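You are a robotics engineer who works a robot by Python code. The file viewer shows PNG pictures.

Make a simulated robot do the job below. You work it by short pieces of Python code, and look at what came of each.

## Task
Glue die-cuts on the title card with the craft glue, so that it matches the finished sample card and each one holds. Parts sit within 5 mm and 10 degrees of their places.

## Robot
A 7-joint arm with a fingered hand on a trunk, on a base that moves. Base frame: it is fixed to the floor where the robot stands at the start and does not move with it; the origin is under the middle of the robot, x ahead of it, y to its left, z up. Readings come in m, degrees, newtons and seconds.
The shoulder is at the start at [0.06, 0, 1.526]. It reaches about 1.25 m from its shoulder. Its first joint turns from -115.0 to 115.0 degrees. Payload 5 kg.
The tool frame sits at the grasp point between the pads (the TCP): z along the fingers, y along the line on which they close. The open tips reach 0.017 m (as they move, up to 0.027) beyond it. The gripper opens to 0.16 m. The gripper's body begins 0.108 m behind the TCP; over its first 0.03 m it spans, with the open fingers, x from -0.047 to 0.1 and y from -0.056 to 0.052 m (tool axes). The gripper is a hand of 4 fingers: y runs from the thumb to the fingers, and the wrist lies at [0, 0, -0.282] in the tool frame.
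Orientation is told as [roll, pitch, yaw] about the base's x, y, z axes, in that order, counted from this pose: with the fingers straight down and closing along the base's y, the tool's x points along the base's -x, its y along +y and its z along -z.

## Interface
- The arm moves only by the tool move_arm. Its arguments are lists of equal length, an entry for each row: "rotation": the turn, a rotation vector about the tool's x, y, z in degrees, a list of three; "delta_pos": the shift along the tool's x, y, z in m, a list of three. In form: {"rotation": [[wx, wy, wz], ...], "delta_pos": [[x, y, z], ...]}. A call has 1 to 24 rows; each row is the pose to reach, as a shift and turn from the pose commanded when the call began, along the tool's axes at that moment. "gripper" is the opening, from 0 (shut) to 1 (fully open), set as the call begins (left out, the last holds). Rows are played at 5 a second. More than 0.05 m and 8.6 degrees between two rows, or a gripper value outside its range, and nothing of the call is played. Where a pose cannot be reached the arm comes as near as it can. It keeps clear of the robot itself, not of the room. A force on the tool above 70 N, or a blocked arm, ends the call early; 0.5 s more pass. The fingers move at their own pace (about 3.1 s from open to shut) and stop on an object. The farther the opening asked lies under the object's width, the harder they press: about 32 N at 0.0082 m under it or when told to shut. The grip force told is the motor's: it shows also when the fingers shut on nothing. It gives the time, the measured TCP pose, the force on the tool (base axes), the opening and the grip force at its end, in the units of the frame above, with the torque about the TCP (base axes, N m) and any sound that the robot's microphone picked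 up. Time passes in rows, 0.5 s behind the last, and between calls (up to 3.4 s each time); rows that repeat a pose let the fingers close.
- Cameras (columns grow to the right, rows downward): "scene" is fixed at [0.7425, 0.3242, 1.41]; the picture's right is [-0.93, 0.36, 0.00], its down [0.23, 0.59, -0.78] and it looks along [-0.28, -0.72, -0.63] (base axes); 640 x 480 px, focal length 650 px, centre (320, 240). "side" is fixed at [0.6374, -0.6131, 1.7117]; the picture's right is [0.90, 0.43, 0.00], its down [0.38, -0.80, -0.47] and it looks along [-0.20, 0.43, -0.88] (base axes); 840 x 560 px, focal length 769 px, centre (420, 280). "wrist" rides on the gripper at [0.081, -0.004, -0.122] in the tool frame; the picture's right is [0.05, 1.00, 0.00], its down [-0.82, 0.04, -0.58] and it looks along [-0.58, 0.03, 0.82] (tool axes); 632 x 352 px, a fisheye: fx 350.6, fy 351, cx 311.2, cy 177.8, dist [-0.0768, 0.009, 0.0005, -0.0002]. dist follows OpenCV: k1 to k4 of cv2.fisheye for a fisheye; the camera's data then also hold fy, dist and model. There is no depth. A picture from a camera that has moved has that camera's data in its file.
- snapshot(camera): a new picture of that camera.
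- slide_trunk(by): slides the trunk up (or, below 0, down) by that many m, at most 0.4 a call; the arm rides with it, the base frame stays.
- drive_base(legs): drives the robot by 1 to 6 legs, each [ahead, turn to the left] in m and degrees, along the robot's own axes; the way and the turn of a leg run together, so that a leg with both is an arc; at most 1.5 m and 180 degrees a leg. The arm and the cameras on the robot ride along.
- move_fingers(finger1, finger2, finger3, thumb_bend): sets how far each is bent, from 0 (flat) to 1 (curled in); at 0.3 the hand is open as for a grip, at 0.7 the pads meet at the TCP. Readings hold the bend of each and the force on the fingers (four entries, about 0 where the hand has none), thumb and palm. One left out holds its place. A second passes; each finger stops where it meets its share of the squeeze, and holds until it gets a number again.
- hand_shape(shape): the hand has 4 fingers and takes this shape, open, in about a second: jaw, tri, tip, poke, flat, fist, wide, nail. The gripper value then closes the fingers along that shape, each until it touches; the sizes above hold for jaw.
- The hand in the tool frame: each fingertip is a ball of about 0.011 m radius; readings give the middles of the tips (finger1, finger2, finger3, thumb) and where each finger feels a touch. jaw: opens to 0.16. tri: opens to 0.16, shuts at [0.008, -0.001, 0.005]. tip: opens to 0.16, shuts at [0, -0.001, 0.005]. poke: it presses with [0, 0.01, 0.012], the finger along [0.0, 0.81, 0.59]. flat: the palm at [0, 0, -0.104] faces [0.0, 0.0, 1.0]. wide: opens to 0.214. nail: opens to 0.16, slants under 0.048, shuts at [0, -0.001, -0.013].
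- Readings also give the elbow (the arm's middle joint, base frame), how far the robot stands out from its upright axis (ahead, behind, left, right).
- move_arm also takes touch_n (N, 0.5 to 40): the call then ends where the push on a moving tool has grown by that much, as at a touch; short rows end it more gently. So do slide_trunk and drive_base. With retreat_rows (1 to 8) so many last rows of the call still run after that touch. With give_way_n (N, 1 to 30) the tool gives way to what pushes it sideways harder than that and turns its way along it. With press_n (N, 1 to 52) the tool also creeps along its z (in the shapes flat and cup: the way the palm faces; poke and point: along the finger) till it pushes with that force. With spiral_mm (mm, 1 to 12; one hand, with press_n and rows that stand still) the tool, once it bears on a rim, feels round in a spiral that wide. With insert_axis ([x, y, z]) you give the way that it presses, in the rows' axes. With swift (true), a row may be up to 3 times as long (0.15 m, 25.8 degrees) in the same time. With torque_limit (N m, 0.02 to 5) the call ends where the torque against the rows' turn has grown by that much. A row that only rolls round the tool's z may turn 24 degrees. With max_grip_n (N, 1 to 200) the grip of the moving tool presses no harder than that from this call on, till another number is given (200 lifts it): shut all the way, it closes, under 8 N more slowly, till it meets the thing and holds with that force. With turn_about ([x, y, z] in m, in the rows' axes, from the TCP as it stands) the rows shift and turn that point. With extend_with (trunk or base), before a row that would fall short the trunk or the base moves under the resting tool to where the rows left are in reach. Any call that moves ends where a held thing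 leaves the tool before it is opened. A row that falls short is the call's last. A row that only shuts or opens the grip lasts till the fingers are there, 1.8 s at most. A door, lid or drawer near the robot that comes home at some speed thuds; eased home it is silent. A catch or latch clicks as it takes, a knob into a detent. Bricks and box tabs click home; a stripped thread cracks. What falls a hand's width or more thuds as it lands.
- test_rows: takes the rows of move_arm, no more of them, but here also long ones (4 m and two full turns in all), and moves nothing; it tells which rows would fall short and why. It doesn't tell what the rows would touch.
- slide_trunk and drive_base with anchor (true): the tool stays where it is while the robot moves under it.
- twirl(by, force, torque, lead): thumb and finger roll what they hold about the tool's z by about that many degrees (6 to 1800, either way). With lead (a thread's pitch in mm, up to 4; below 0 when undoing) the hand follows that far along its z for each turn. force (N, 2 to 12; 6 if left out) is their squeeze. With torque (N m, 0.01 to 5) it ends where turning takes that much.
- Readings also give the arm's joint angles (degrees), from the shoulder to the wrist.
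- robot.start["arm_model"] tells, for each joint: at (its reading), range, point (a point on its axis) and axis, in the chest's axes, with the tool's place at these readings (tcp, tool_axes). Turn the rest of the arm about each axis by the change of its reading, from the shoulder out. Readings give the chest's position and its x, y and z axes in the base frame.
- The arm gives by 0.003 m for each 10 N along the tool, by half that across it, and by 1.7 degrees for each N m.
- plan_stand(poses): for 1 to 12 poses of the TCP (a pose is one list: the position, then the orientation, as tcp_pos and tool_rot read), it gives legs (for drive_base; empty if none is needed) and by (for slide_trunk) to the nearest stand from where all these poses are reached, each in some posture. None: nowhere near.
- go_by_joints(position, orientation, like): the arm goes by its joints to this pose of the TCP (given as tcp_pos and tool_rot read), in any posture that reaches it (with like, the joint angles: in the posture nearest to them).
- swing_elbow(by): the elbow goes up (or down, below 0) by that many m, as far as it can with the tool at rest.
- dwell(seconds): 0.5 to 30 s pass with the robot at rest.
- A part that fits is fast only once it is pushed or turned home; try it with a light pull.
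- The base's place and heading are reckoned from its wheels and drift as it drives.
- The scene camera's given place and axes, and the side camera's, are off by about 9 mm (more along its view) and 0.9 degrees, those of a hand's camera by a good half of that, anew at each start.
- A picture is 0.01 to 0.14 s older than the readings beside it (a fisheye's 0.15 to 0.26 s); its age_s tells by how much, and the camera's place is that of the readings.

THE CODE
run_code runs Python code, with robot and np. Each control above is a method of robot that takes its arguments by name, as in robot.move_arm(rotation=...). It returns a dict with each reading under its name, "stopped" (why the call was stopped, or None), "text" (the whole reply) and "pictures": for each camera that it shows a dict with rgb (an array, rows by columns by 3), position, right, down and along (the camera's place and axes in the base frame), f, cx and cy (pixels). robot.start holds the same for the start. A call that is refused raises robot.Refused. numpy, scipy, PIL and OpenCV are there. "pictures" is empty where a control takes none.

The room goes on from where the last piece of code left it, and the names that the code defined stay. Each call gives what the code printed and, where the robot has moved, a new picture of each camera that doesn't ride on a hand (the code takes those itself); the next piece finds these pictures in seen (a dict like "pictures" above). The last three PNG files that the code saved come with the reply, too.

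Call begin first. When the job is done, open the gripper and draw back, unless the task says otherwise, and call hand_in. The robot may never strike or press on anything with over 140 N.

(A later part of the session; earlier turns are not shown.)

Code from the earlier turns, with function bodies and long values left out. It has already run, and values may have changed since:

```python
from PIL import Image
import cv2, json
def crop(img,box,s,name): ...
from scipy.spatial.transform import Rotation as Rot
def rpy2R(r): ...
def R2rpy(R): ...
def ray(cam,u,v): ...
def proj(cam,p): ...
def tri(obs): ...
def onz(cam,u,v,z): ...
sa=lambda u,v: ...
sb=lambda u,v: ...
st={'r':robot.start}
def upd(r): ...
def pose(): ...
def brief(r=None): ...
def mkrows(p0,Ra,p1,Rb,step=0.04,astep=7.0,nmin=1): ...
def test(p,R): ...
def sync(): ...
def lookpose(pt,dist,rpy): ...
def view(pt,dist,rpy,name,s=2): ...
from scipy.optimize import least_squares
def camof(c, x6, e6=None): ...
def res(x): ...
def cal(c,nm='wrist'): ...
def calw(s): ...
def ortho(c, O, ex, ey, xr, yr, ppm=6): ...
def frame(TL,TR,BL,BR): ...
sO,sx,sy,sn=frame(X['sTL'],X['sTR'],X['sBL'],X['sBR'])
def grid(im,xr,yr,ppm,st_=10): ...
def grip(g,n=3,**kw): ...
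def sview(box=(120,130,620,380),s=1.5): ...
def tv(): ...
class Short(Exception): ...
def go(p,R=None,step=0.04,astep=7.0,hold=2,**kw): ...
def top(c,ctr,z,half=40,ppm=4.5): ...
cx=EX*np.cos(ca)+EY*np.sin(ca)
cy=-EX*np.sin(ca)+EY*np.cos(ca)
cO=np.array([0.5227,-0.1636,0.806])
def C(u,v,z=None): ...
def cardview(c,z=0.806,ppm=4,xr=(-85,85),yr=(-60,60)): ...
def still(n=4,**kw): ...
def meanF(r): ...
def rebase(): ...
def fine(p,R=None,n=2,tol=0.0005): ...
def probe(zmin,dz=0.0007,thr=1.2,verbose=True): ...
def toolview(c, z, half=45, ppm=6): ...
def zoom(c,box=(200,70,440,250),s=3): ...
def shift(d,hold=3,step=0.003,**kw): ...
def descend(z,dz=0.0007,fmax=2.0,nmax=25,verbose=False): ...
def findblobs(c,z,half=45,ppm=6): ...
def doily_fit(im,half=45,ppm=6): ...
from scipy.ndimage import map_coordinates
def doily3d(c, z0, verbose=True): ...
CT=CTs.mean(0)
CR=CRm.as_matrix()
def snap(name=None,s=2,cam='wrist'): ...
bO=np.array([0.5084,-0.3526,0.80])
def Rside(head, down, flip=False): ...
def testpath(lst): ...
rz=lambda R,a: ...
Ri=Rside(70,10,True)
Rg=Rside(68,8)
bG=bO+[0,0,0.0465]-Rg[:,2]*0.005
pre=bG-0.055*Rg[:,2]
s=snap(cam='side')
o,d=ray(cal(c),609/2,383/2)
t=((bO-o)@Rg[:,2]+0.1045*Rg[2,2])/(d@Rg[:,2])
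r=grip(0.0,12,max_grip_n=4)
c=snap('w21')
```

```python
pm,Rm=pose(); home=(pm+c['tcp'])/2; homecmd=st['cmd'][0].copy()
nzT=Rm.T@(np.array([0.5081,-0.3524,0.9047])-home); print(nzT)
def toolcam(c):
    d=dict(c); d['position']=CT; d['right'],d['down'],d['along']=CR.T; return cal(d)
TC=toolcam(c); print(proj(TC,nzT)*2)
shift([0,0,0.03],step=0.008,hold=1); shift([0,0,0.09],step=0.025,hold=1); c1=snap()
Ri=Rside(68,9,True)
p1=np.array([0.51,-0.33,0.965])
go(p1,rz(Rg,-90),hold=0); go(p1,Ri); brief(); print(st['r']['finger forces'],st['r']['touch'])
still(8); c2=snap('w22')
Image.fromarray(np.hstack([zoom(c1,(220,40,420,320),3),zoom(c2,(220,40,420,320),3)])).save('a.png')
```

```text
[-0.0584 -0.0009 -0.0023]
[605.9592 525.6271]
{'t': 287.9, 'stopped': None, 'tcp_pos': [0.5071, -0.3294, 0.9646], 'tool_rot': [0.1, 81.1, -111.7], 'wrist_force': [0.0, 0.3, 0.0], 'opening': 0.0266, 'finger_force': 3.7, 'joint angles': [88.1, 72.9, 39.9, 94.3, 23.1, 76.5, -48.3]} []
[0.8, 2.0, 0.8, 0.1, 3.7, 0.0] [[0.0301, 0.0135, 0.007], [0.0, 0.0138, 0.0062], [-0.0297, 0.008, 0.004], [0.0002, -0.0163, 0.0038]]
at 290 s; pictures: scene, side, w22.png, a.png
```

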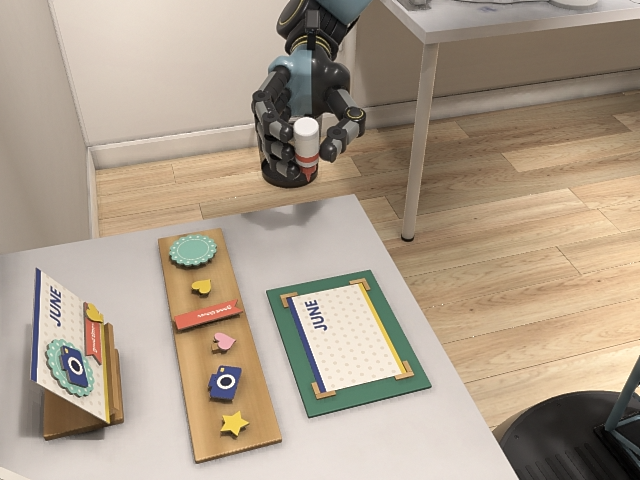

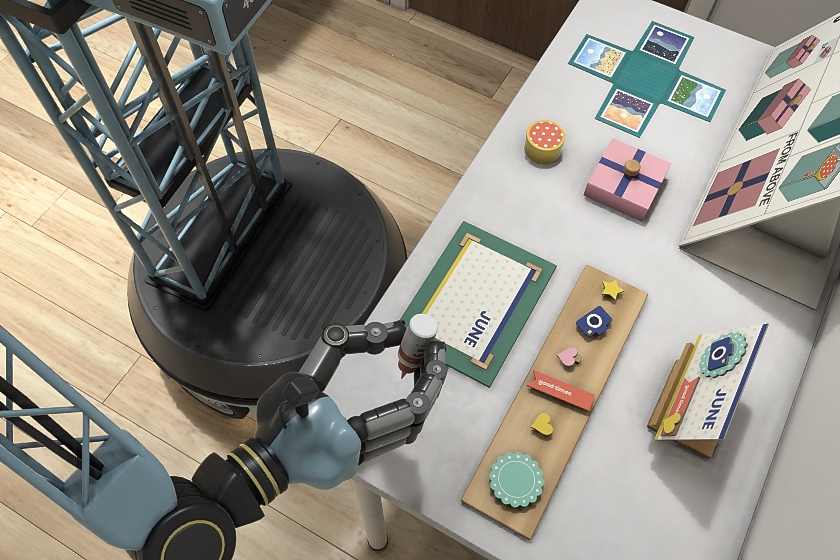

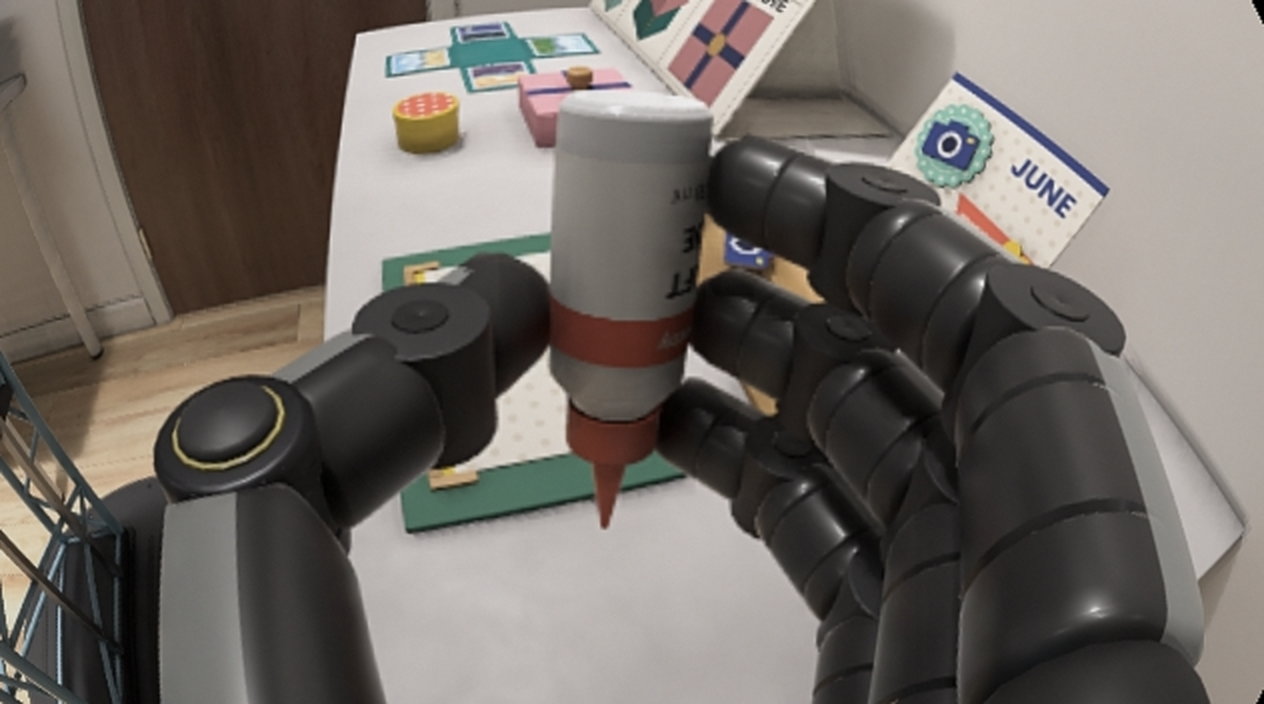

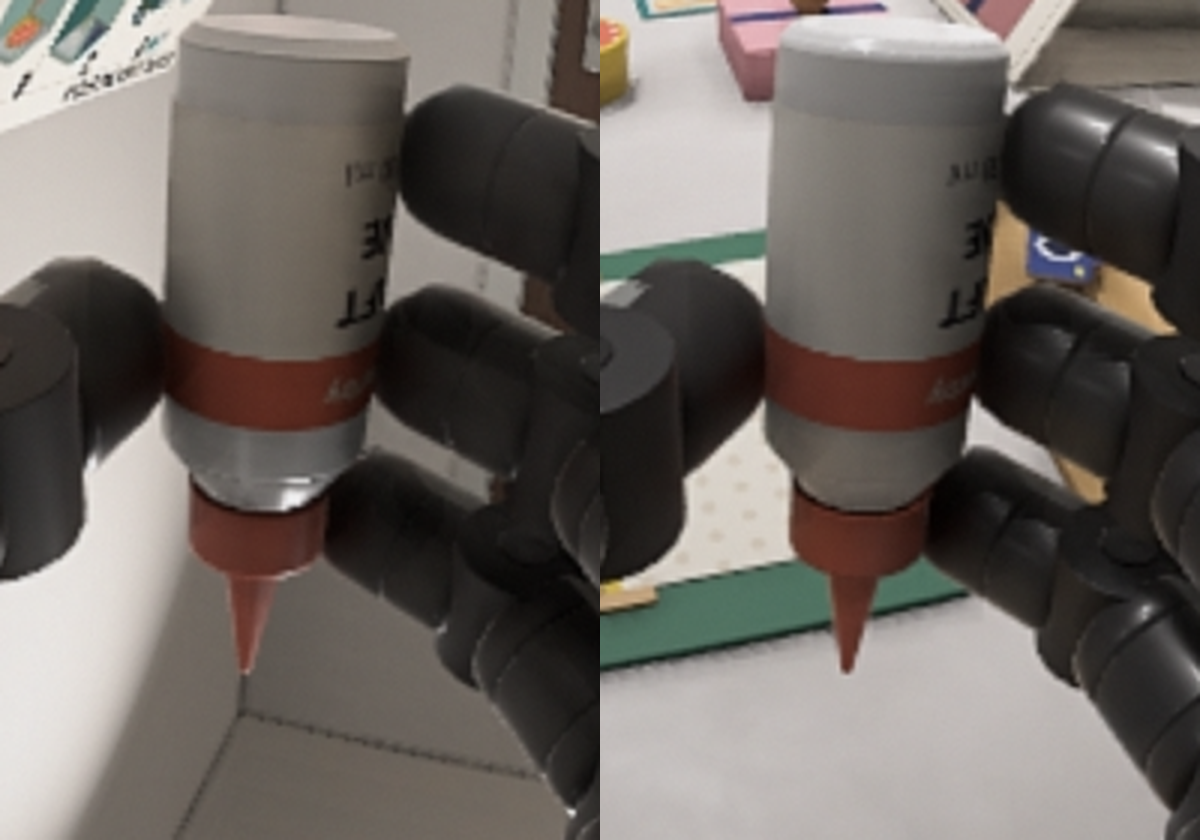

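```python
def nozpose(u,v,z): return C(u,v,z)-Ri@nzT
go(nozpose(-37.3,4.3,0.87),Ri,step=0.03); brief(); print(st['r']['elbow'])
go(nozpose(-37.3,4.3,0.82),Ri,step=0.012,touch_n=3)
go(nozpose(-37.3,4.3,0.811),Ri,step=0.003,hold=3,touch_n=3); brief()
c=snap('w23'); print(c['tcp']+c['R']@nzT, pose()[0]+pose()[1]@nzT, C(-37.3,4.3))
s=snap(cam='scene'); crop(s['rgb'],(240,180,450,420),4,'a.png')
```

```text
{'t': 291.8, 'stopped': None, 'tcp_pos': [0.5316, -0.1166, 0.9274], 'tool_rot': [-0.6, 81.2, -112.3], 'wrist_force': [-0.2, 0.1, 0.1], 'opening': 0.0266, 'finger_force': 4.0, 'joint angles': [84.2, 76.7, 43.5, 115.6, 28.5, 50.7, -56.6]} []
[0.1394, -0.4898, 1.3146]
{'t': 295.7, 'stopped': None, 'tcp_pos': [0.5314, -0.1153, 0.8694], 'tool_rot': [-0.8, 81.3, -112.6], 'wrist_force': [-0.4, 0.0, -0.5], 'opening': 0.0246, 'finger_force': 4.5, 'joint angles': [82.6, 82.3, 40.5, 111.3, 26.4, 50.5, -58.8]} []
[ 0.5267 -0.1258  0.8117] [ 0.5263 -0.1252  0.812 ] [ 0.5297 -0.1267  0.806 ]
at 296 s; pictures: scene, side, w23.png, a.png
```

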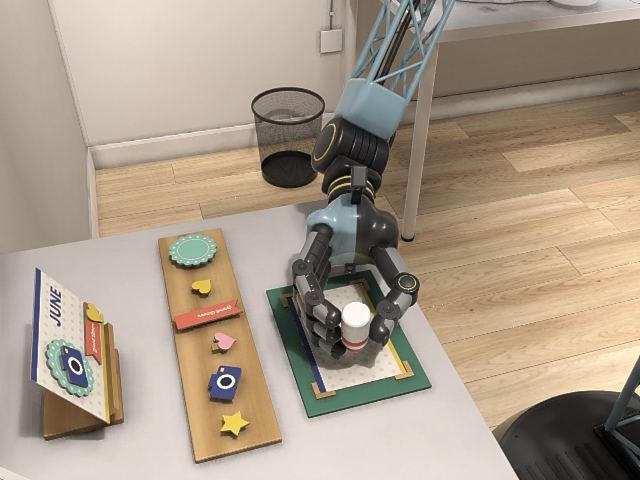

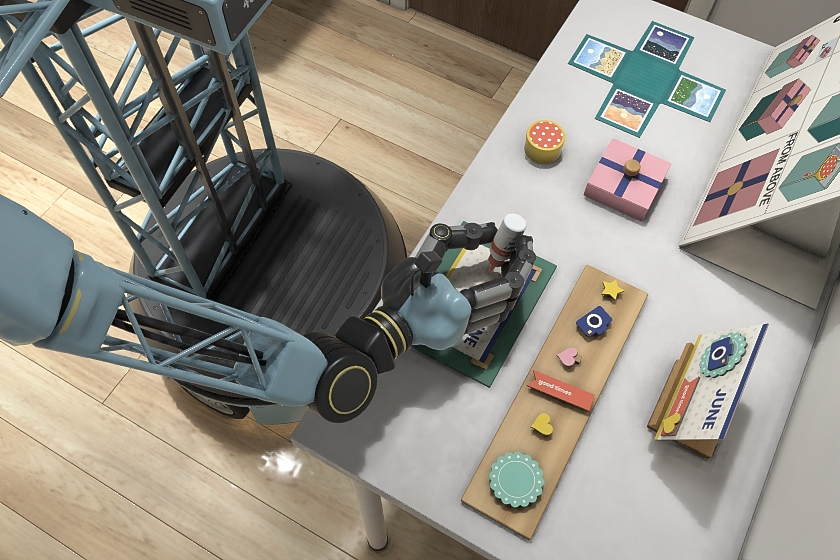

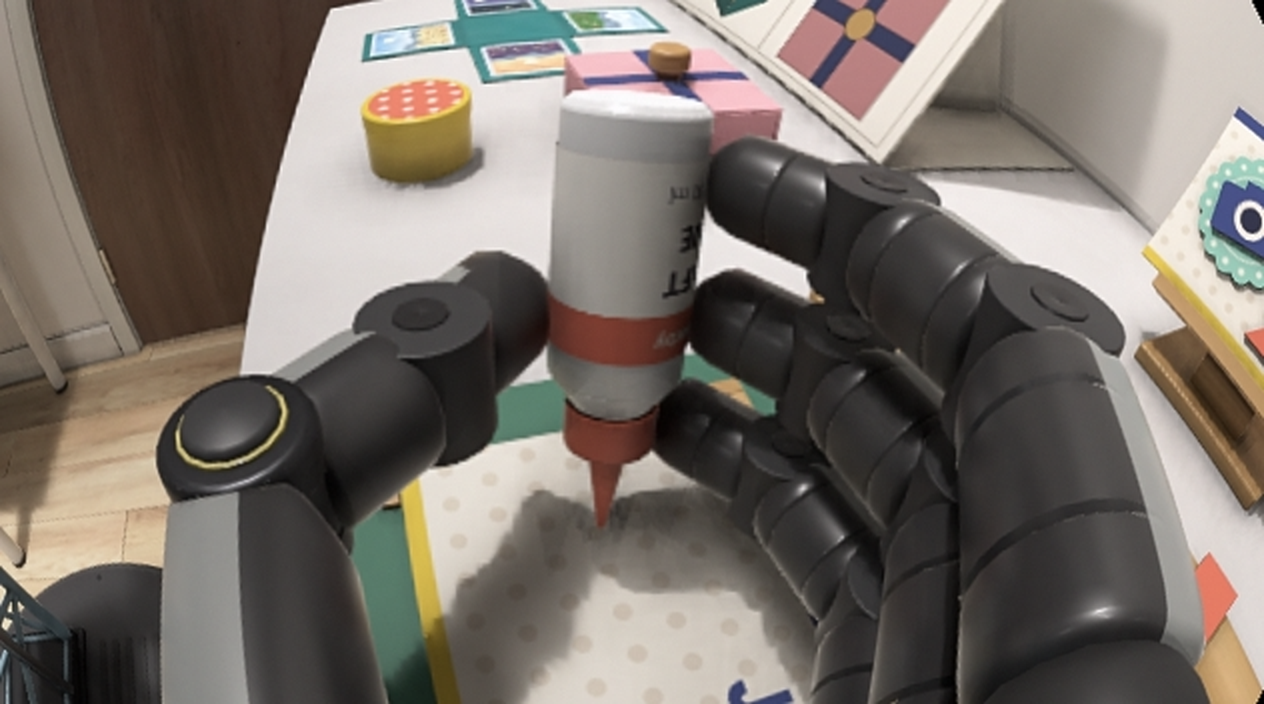

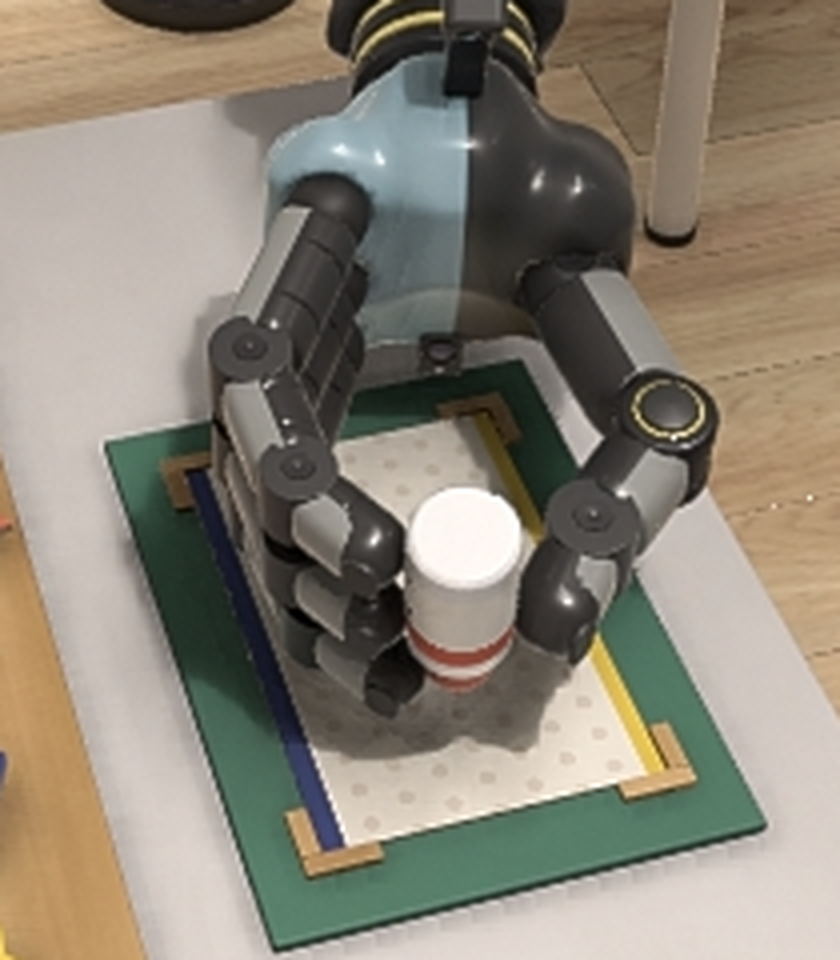

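```python
def recal(c=None):
    c=c or snap(); pm,Rm=pose()
    st['cmd']=((pm+c['tcp'])/2,Rot.from_matrix([Rm,c['R']]).mean().as_matrix())
recal(c)
go(nozpose(-37.3,4.3,0.8095),Ri,step=0.002,hold=3)
c=snap(); print(c['tcp']+c['R']@nzT, pose()[0]+pose()[1]@nzT,meanF(st['r']))
NB=(250,220,360,310)
ims=[zoom(c,NB,4)]
def squeeze(F,n):
    r=grip(0.0,n,max_grip_n=F); a=(r['t'],r['finger_force'],r['finger forces'],r['opening'])
    r=grip(0.0,1,max_grip_n=4); print(F,a,'->',r['t'],r['finger_force'],meanF(r))
for F in [7,10]:
    squeeze(F,3); c=snap(); ims.append(zoom(c,NB,4))
Image.fromarray(np.hstack(ims)).save('a.png')
```

```text
[ 0.5294 -0.1274  0.8087] [ 0.5306 -0.1271  0.8094] [-0.15 -0.3  -0.62]
7 (297.8, 7.4, [1.3, 2.7, 1.6, 0.0, 5.7, 0.0], 0.0246) -> 298.5 5.0 [ 0.01 -0.3  -0.35]
10 (299.2, 10.2, [2.7, 4.0, 2.6, 0.1, 9.3, 0.0], 0.0241) -> 299.9 4.2 [-0.12 -0.07 -0.71]
at 300 s; pictures: scene, side, a.png
```

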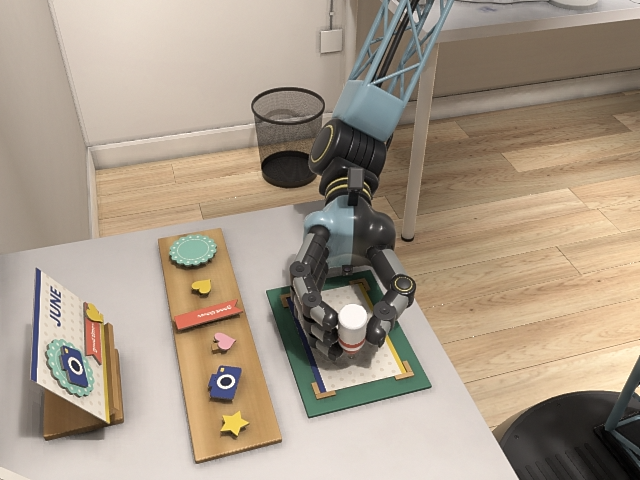

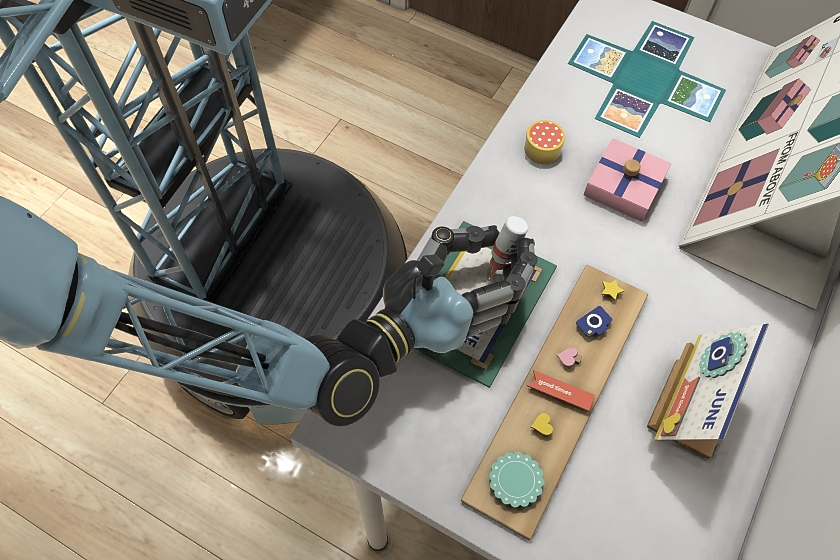

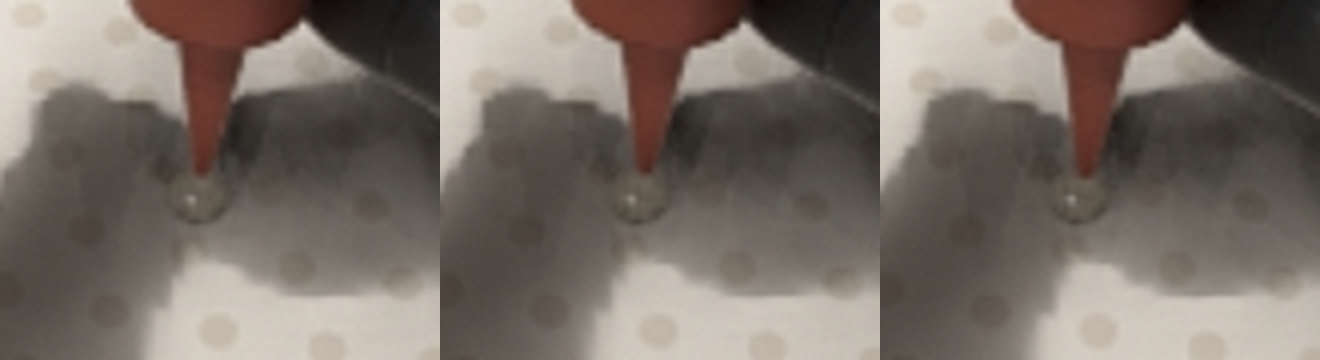

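```python
def path(lst,**kw):
    # lst: list of (p,R,step,astep,hold): one call
    p0,Ra=st['cmd']; ro=[];dp=[]; pa,Rp=p0,Ra
    for p,R,step,astep,hold in lst:
        p=np.array(p,float); R=Rp if R is None else (rpy2R(R) if np.shape(R)==(3,) else R)
        rv=Rot.from_matrix(Rp.T@R).as_rotvec(degrees=True)
        n=max(1,int(np.ceil(np.linalg.norm(p-pa)/step-1e-6)),int(np.ceil(np.linalg.norm(rv)/astep-1e-6)))
        for i in list(range(1,n+1))+[n]*hold:
            Rk=Rp@Rot.from_rotvec(rv*i/n,degrees=True).as_matrix(); pk=pa+(p-pa)*i/n
            ro.append(Rk); dp.append(pk)
        pa,Rp=p,R
    for k in range(0,len(ro),24):
        p0,Ra=st['cmd']
        r=upd(robot.move_arm(rotation=[Rot.from_matrix(Ra.T@M).as_rotvec(degrees=True).tolist() for M in ro[k:k+24]],delta_pos=[(Ra.T@(q-p0)).tolist() for q in dp[k:k+24]],**kw))
        st['cmd']=(dp[k:k+24][-1],ro[k:k+24][-1])
        bad=[l for l in r['text'].split('\n') if 'short by' in l or 'out of reach' in l]
        if bad or r['stopped']: sync(); raise Short((bad,r['stopped']))
    return r
def dab(u,v,zs,up=0.009):
    p=st['cmd'][0]; q=nozpose(u,v,zs+0.003)
    r=path([(np.r_[p[:2],q[2]+up],None,0.01,7,0),(q+[0,0,up],None,0.02,7,1),(q,None,0.004,7,3)])
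    c=snap(); print(r['t'],(c['tcp']+c['R']@nzT+pose()[0]+pose()[1]@nzT)/2-C(u,v,zs),meanF(r)); return c
ims=[]
for du,dv in [(-15,0),(0,15),(15,0),(0,-15)]:
    c=dab(-37.3+du,4.3+dv,0.806); ims.append(zoom(c,(230,200,380,330),2.4))
shift([0,0,0.02],step=0.01,hold=1); c=snap(); print(st['r']['t'])
Image.fromarray(np.hstack(ims)).save('a.png')
Image.fromarray(np.hstack([zoom(c,(200,170,420,350),3),cardview(cal(c),ppm=6,xr=(-80,10),yr=(-45,45))])).save('b.png')
```

```text
301.8 [ 0.0011 -0.001   0.0027] [-0.19 -0.58 -0.52]
303.9 [0.0008 0.0006 0.0033] [ 0.23 -0.14 -0.69]
306.0 [-0.0002  0.      0.0029] [-0.03  0.34 -0.63]
308.1 [ 0.0004 -0.0003  0.0031] [ 0.18 -0.08 -0.05]
309.3
at 309 s; pictures: scene, side, a.png, b.png
```

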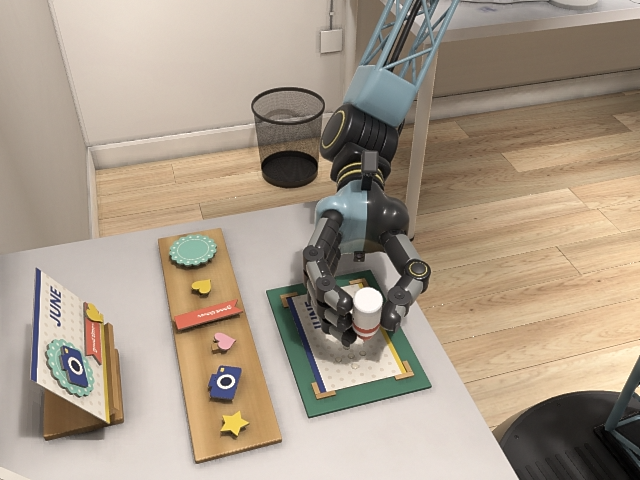

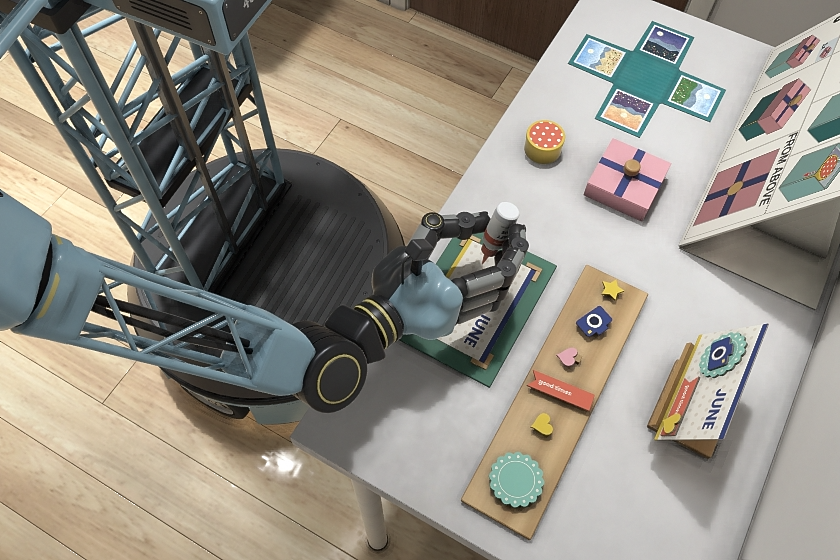

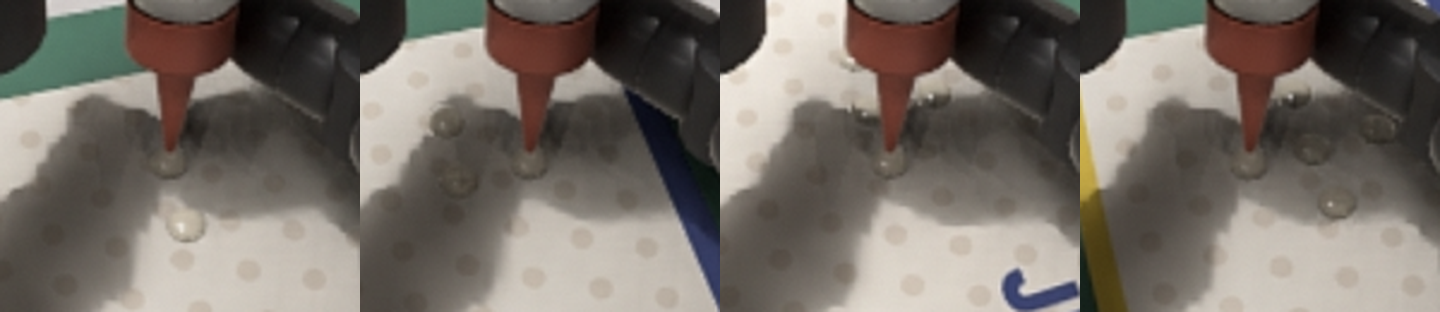

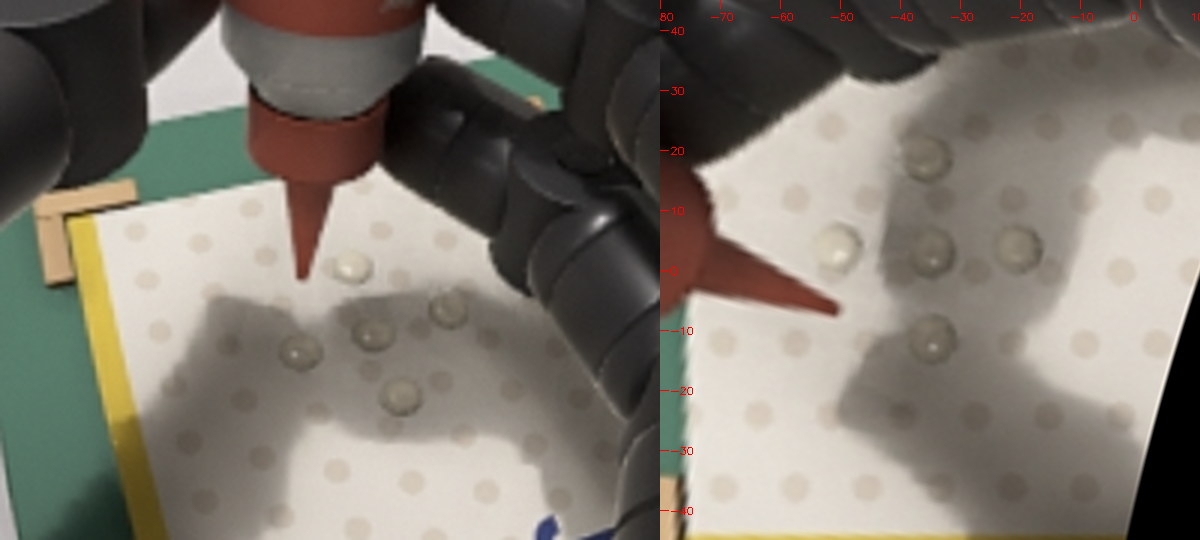

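```python
def bottle_back():
    p=st['cmd'][0]
    path([(p+[0,0,0.05],None,0.03,7,0),(p1,Ri,0.045,8,0)])
    path([(p1,rz(Rg,-90),0.04,8.3,0),(np.r_[home[:2],0.955],Rg,0.04,8.3,1)])
    path([(home+[0,0,0.03],Rg,0.03,7,0),(home+[0,0,0.007],Rg,0.012,7,2)])
    c=snap(); pm=(pose()[0]+c['tcp'])/2; print('above home',pm-home,st['r']['t'])
    r=go(st['cmd'][0]+np.r_[(home-pm)[:2]*0.7,home[2]-pm[2]-0.003],step=0.0015,hold=1,touch_n=2.0); brief(); print(meanF(r))
    return c
c=bottle_back(); c=snap('w24')
```

```text
above home [-0.     -0.0004  0.0061] 317.6
{'t': 320.0, 'stopped': None, 'tcp_pos': [0.5058, -0.3574, 0.8471], 'tool_rot': [-0.6, -81.9, 68.6], 'wrist_force': [0.7, -0.8, 0.8], 'opening': 0.024, 'finger_force': 3.8, 'joint angles': [60.8, 77.0, -0.2, 81.7, 50.9, 95.6, 106.3]} []
[-0.4  0.7  2.4]
at 320 s; pictures: scene, side, w24.png
```

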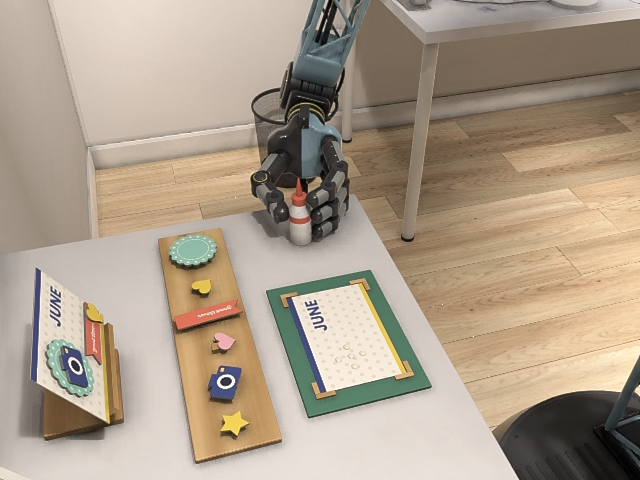

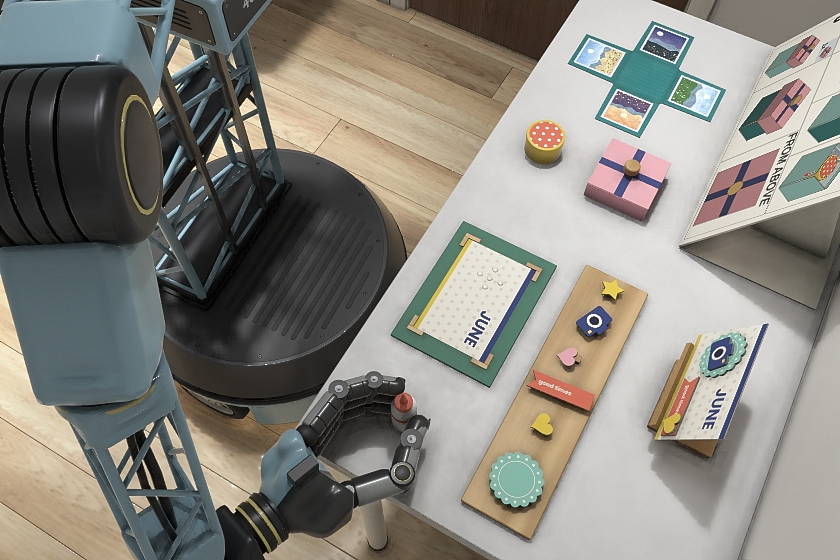

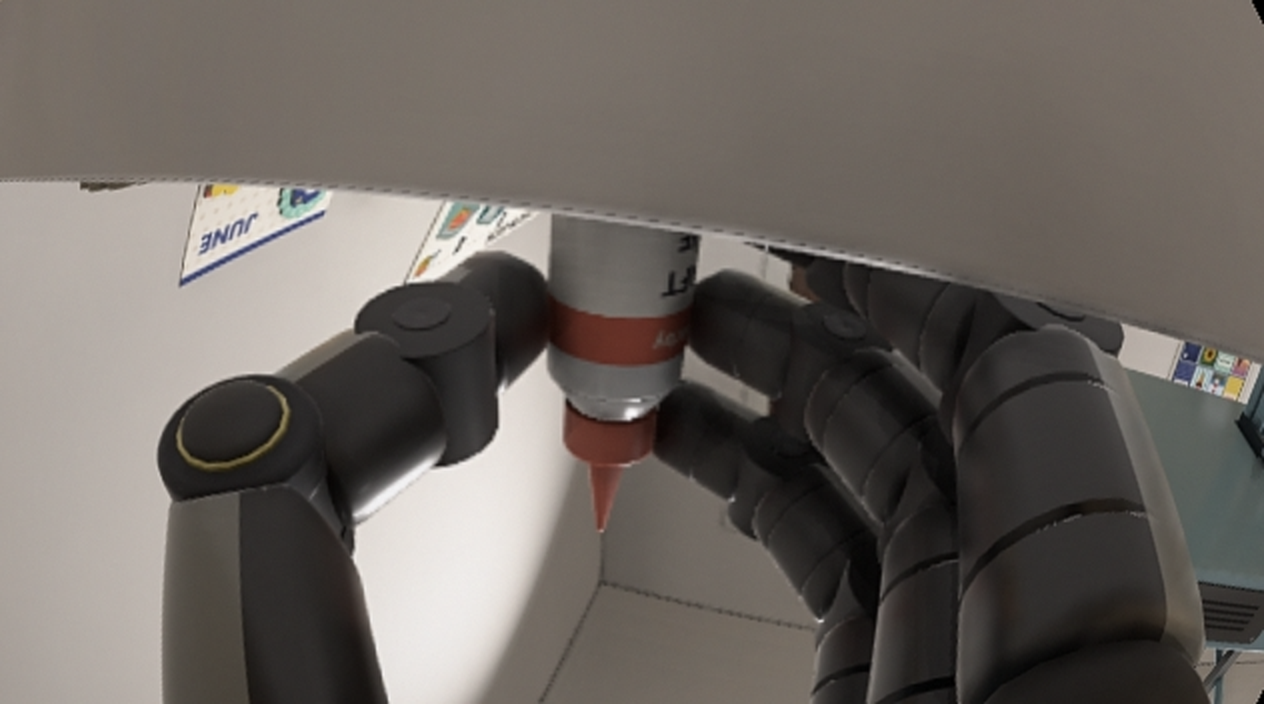

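```python
def bottle_release():
    p=st['cmd'][0]
    path([(p+[0,0,0.002],None,0.01,7,2)],gripper=0.45)
    p=st['cmd'][0]; print('open',st['r']['opening'])
    path([(p-0.055*Rg[:,2]+[0,0,0.004],None,0.02,7,0),(pre+[0,0,0.10],None,0.045,7,0),([0.51,-0.40,1.0],rpy2R([0,-25,85]),0.045,8.3,0)])
bottle_release()
upd(robot.hand_shape(shape='nail'))
Rd=rpy2R([0,0,187]); dO=np.array([0.6578,-0.3648,0.8186])
print(testpath([([0.62,-0.37,0.98],[0,0,150]),(dO+[0,0,0.07],Rd),(dO,Rd),(dO+[0,0,0.06],Rd),(C(-37,4,0.88),[0,0,97]),(C(-37,4,0.81),[0,0,97])]))
path([([0.62,-0.37,0.98],rpy2R([0,0,150]),0.045,8.3,0),(dO+[0,0,0.06],Rd,0.04,8.3,0),(dO+[0,0,0.016],Rd,0.015,7,2)],gripper=0.345,max_grip_n=4)
brief(); c=snap(); Pc,rel,an=doily3d(c,0.8186)
Image.fromarray(np.hstack([toolview(c,0.8186),zoom(c)])).save('a.png')
```

```text
open 0.0354
every row is in reach
fingertips at the last pose, as now bent (base frame): [[0.416, -0.171, 0.819], [0.44, -0.138, 0.803], [0.412, -0.111, 0.816], [0.618, -0.116, 0.804]]
{'t': 329.4, 'stopped': None, 'tcp_pos': [0.6597, -0.3637, 0.8352], 'tool_rot': [0.3, 0.0, -173.0], 'wrist_force': [0.0, -0.6, 0.8], 'opening': 0.0549, 'finger_force': 0.0, 'joint angles': [32.3, 53.7, 1.5, 95.6, -2.6, 30.7, 53.7]} []
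doily [ 0.6594 -0.3638  0.8195] in tool mm [-0.0202 -0.2958 16.1096] tilt [ 0.2645 -0.0328] ang 10.93681773197337 n 16 rms 0.11
at 329 s; pictures: scene, side, a.png
```

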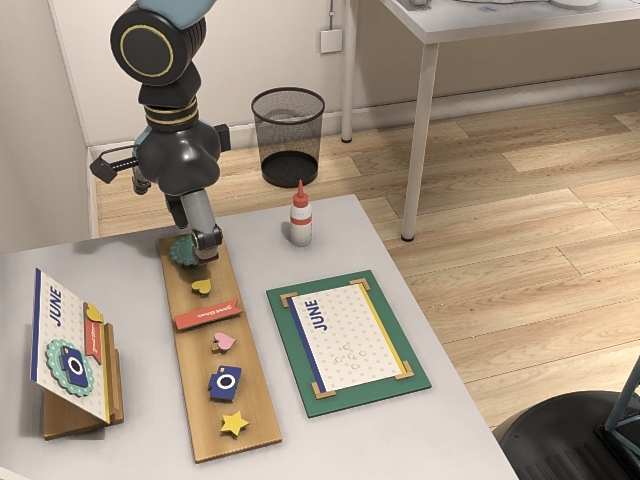

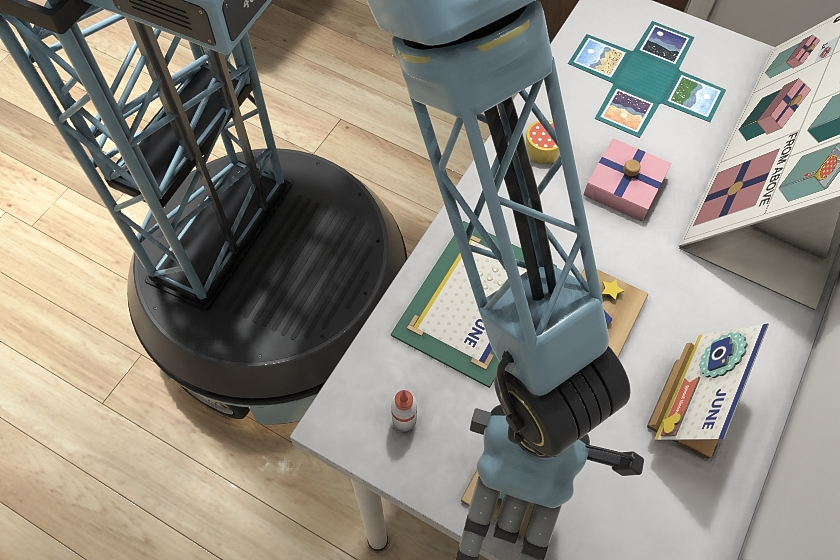

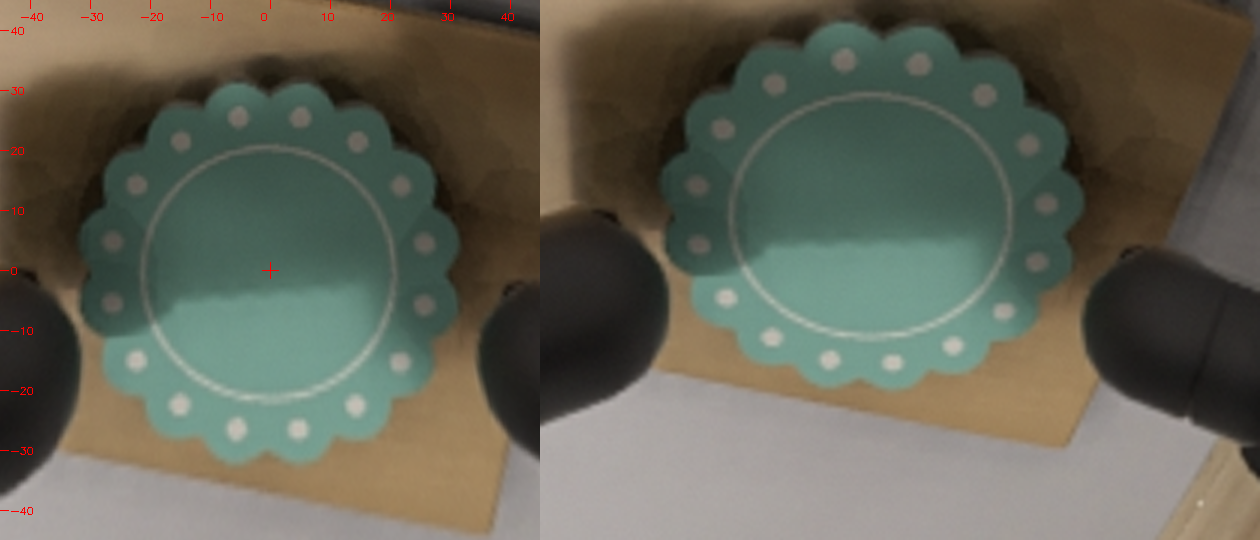

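```python
def seat(meas,rel,ztgt,win=0.0006,xy=(0.0006,0.0),nmax=8):
    # rel: the part's top centre in the tool frame; bring it to (xy, ztgt)
    for i in range(nmax):
        e=rel[2]-ztgt
        if abs(e)<win: break
        R=st['cmd'][1]; lat=np.array([rel[0]-xy[0],rel[1]-xy[1],0])
        lat=lat*(0.6 if np.abs(lat).max()>0.0008 else 0)
        d=e-0.0025 if e>0.005 else e*0.5+np.sign(e)*0.0002
        r=shift(R@lat+[0,0,-d],hold=2,step=0.005)
        rel=meas(); print('  ',r['t'],rel*1000,meanF(r)[2])
        if meanF(r)[2]>2: break
    return rel
md=lambda: doily3d(snap(),min(0.8186,1),False)[1]
rel=seat(md,rel,0.0010)
r=grip(0.0,4,max_grip_n=4); print(r['t'],r['opening'],r['finger_force'],r['touch'],meanF(r)); print(md()*1000)
if r['opening']>0.0532:
    shift([0,0,0.001],hold=4); r=st['r']; print(r['t'],r['opening'],r['finger_force'],r['touch'],meanF(r)); print(md()*1000)
if 0.049<st['r']['opening']<0.0532:
    r=shift([0,0,0.008],step=0.003,hold=1); c=snap(); Pc,rel,an=doily3d(c,c['tcp'][2]-0.002); print(r['t'],r['opening'],r['touch'])
```

```text
330.5 [-0.2116  0.3298  3.125 ] -0.27
   331.2 [ 1.1088 -0.1777  2.1274] -0.1
   331.9 [1.0359 0.0175 1.0546] 0.59
333.2 0.0502 3.8 [None, [0.0013, 0.0293, -0.0006], None, [0.0021, -0.0339, 0.0042]] [-0.04  0.33  0.75]
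[ 0.8699 -1.6368  0.5507]
doily [ 0.6577 -0.3639  0.8262] in tool mm [ 0.7905 -1.3961  0.6081] tilt [-0.6111 -3.5174] ang 11.17477288496956 n 16 rms 0.27
334.1 0.0502 [None, [0.0007, 0.0297, 0.0013], None, [0.0021, -0.0338, 0.0043]]
at 334 s; pictures: scene, side
```

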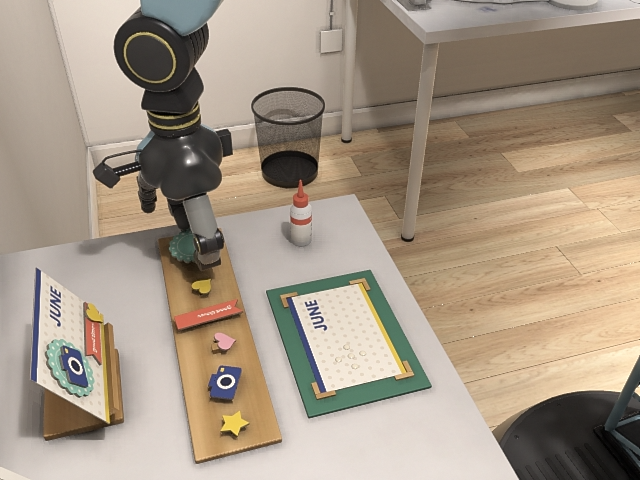

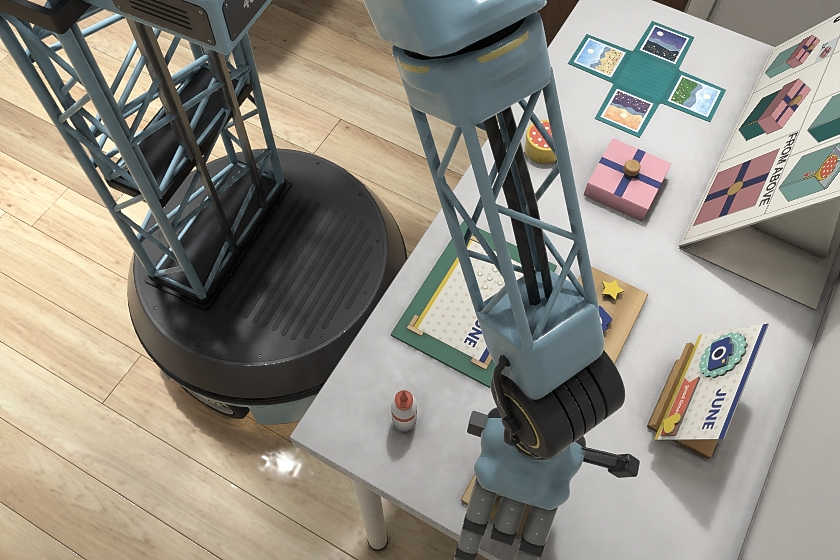

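```python
DOTS=np.array([(x,y) for j,y in enumerate([35,23,11,-1,-13,-25,-37]) for x in np.arange(-70.2+6*(j%2),72,12)])
def cardreg(c,O,ex,ey,full=False,verbose=True):
    # find the printed dots, and fit the card's pose; c is a calibrated camera
    ppm=5;xr=(-80,80);yr=(-55,55); im=ortho(c,O,ex,ey,xr,yr,ppm).astype(np.float32)
    L=np.log(im[...,2]+8); g=cv2.GaussianBlur(L,(0,0),3*ppm)-cv2.GaussianBlur(L,(0,0),1.0*ppm)
    sat=(im.max(2)-im.min(2))/(im.max(2)+1); bad=((sat>0.28)|(im.mean(2)<55)|(im[...,1]>im[...,0]+4)).astype(np.uint8)
    ok=cv2.dilate(bad,cv2.getStructuringElement(cv2.MORPH_ELLIPSE,(11*ppm,11*ppm)))==0
    L2=cv2.GaussianBlur(L,(0,0),2.2*ppm); gy,gx=np.gradient(L2); ok&=np.hypot(gx,gy)*ppm<0.035
    g=np.where(ok,np.clip(g,-0.06,0.06),0)
    px=lambda q:((q[:,0]-xr[0])*ppm-.5,(yr[1]-q[:,1])*ppm-.5)
    def sc(d): u,v=px(DOTS+d); return map_coordinates(g,[v,u],order=1).sum()
    d=max((np.array([a,b]) for a in np.arange(-5,5.1,.5) for b in np.arange(-5,5.1,.5)),key=sc)
    uv=[];Q=[]
    for q in DOTS:
        u,v=px((q+d)[None]); u=int(round(u[0]));v=int(round(v[0]));w=14
        if u<w or v<w or not ok[v,u]: continue
        pt=g[v-w:v+w+1,u-w:u+w+1]
        if pt.max()<0.015 or ok[v-8:v+9,u-8:u+9].mean()<0.98: continue
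        m=np.clip(pt-0.4*pt.max(),0,None); vv,uu=np.mgrid[v-w:v+w+1,u-w:u+w+1]
        a=xr[0]+((m*uu).sum()/m.sum()+.5)/ppm; b=yr[1]-((m*vv).sum()/m.sum()+.5)/ppm
        uv.append(proj(c,O+ex*a*1e-3+ey*b*1e-3)); Q.append(q)
    uv=np.array(uv);Q=np.array(Q)*1e-3; B=np.array([ex,ey,np.cross(ex,ey)]).T
    def fr(x): M=B@Rot.from_rotvec(x[3:]).as_matrix(); return O+B@x[:3],M
    def rs(x):
        o,M=fr(x); return np.r_[(proj(c,o+Q@M[:,:2].T)-uv).ravel()/0.3,x[2]/(0.005 if full else 0.0008),x[3:5]/0.004,x[5]/0.005]
    s=least_squares(rs,np.r_[d*1e-3,0,0,0,0],loss='soft_l1'); o,M=fr(s.x)
    if verbose: print('card shift mm',s.x[:3]*1000,'rot',np.degrees(s.x[3:]),'n',len(Q),'rms',np.std(s.fun[:-4]).round(2))
    return o,M
sims=[]
SF={}
for s in ['w1','w3','w2']:
    o,M=cardreg(calw(s),sO,sx,sy,True); SF[s]=(o,M)
    cs=calw(s)
    im=ortho(cs,o+M[:,2]*0.0026-M[:,0]*0.037+M[:,1]*0.004,M[:,0],M[:,1],(-45,45),(-45,45),6); x,_=doily_fit(im); print(s,'doily',x+[-37,4,0,0])
for s in ['w5','w7','w9']: cardreg(calw(s),cO,cx,cy)
o,M=SF['w3']
Image.fromarray(np.vstack([grid(ortho(calw('w3'),o+M[:,2]*h,M[:,0],M[:,1],(-80,80),(-52,42),7),(-80,80),(-52,42),7,5) for h in (0.0026,0.0052)])).save('a.png')
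Rp=rpy2R([0,0,97])
p=st['cmd'][0]
path([(p+[0,0,0.04],None,0.02,7,0),([0.59,-0.22,0.925],rpy2R([0,0,170]),0.035,7,0),(C(-37.3,4.3,0.86),Rp,0.03,8,0),(C(-37.3,4.3,0.825),Rp,0.012,7,2)])
brief(); c=snap('w25'); Pc,rel,an=doily3d(c,c['tcp'][2]-0.001); o,M=cardreg(cal(c),cO,cx,cy); print(M.T@(Pc-o)*1000)
```

```text
card shift mm [-0.2356 -0.3294 -2.5261] rot [-0.0277 -0.0391 -0.1613] n 14 rms 0.4
w1 doily [-37.2444   4.085    0.0124  26.1663]
card shift mm [-0.1313  0.2318 -2.7378] rot [-0.0414 -0.0647 -0.0198] n 11 rms 0.31
w3 doily [-37.0922   4.25    -0.      26.1578]
card shift mm [-1.1218 -1.5056 -3.3485] rot [-0.025  -0.2066 -0.1577] n 9 rms 0.43
w2 doily [-37.4834   3.8853  -0.0679  26.2885]
card shift mm [ 0.0902 -0.0456  0.2251] rot [-0.0565  0.2368 -0.1215] n 51 rms 0.49
card shift mm [-0.6807 -0.3602 -0.1081] rot [ 0.2236  0.1554 -0.2818] n 64 rms 0.28
card shift mm [ 0.0692 -0.4817  0.1603] rot [ 0.1276  0.1783 -0.2313] n 64 rms 0.28
{'t': 338.6, 'stopped': None, 'tcp_pos': [0.5293, -0.1263, 0.8255], 'tool_rot': [0.0, 0.0, 97.3], 'wrist_force': [-0.4, 0.8, 0.2], 'opening': 0.0502, 'finger_force': 4.0, 'joint angles': [6.7, 44.7, -9.2, 127.8, 39.4, 10.1, 120.5]} []
doily [ 0.5312 -0.1266  0.825 ] in tool mm [ 0.7411 -1.3668  0.7036] tilt [-0.6461 -3.1503] ang 11.159676088464696 n 16 rms 0.26
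card shift mm [-0.1296 -1.055  -0.082 ] rot [ 0.0772 -0.0593 -0.1825] n 13 rms 1.69
[-37.4241   6.7823  19.0621]
at 339 s; pictures: scene, side, a.png, w25.png
```

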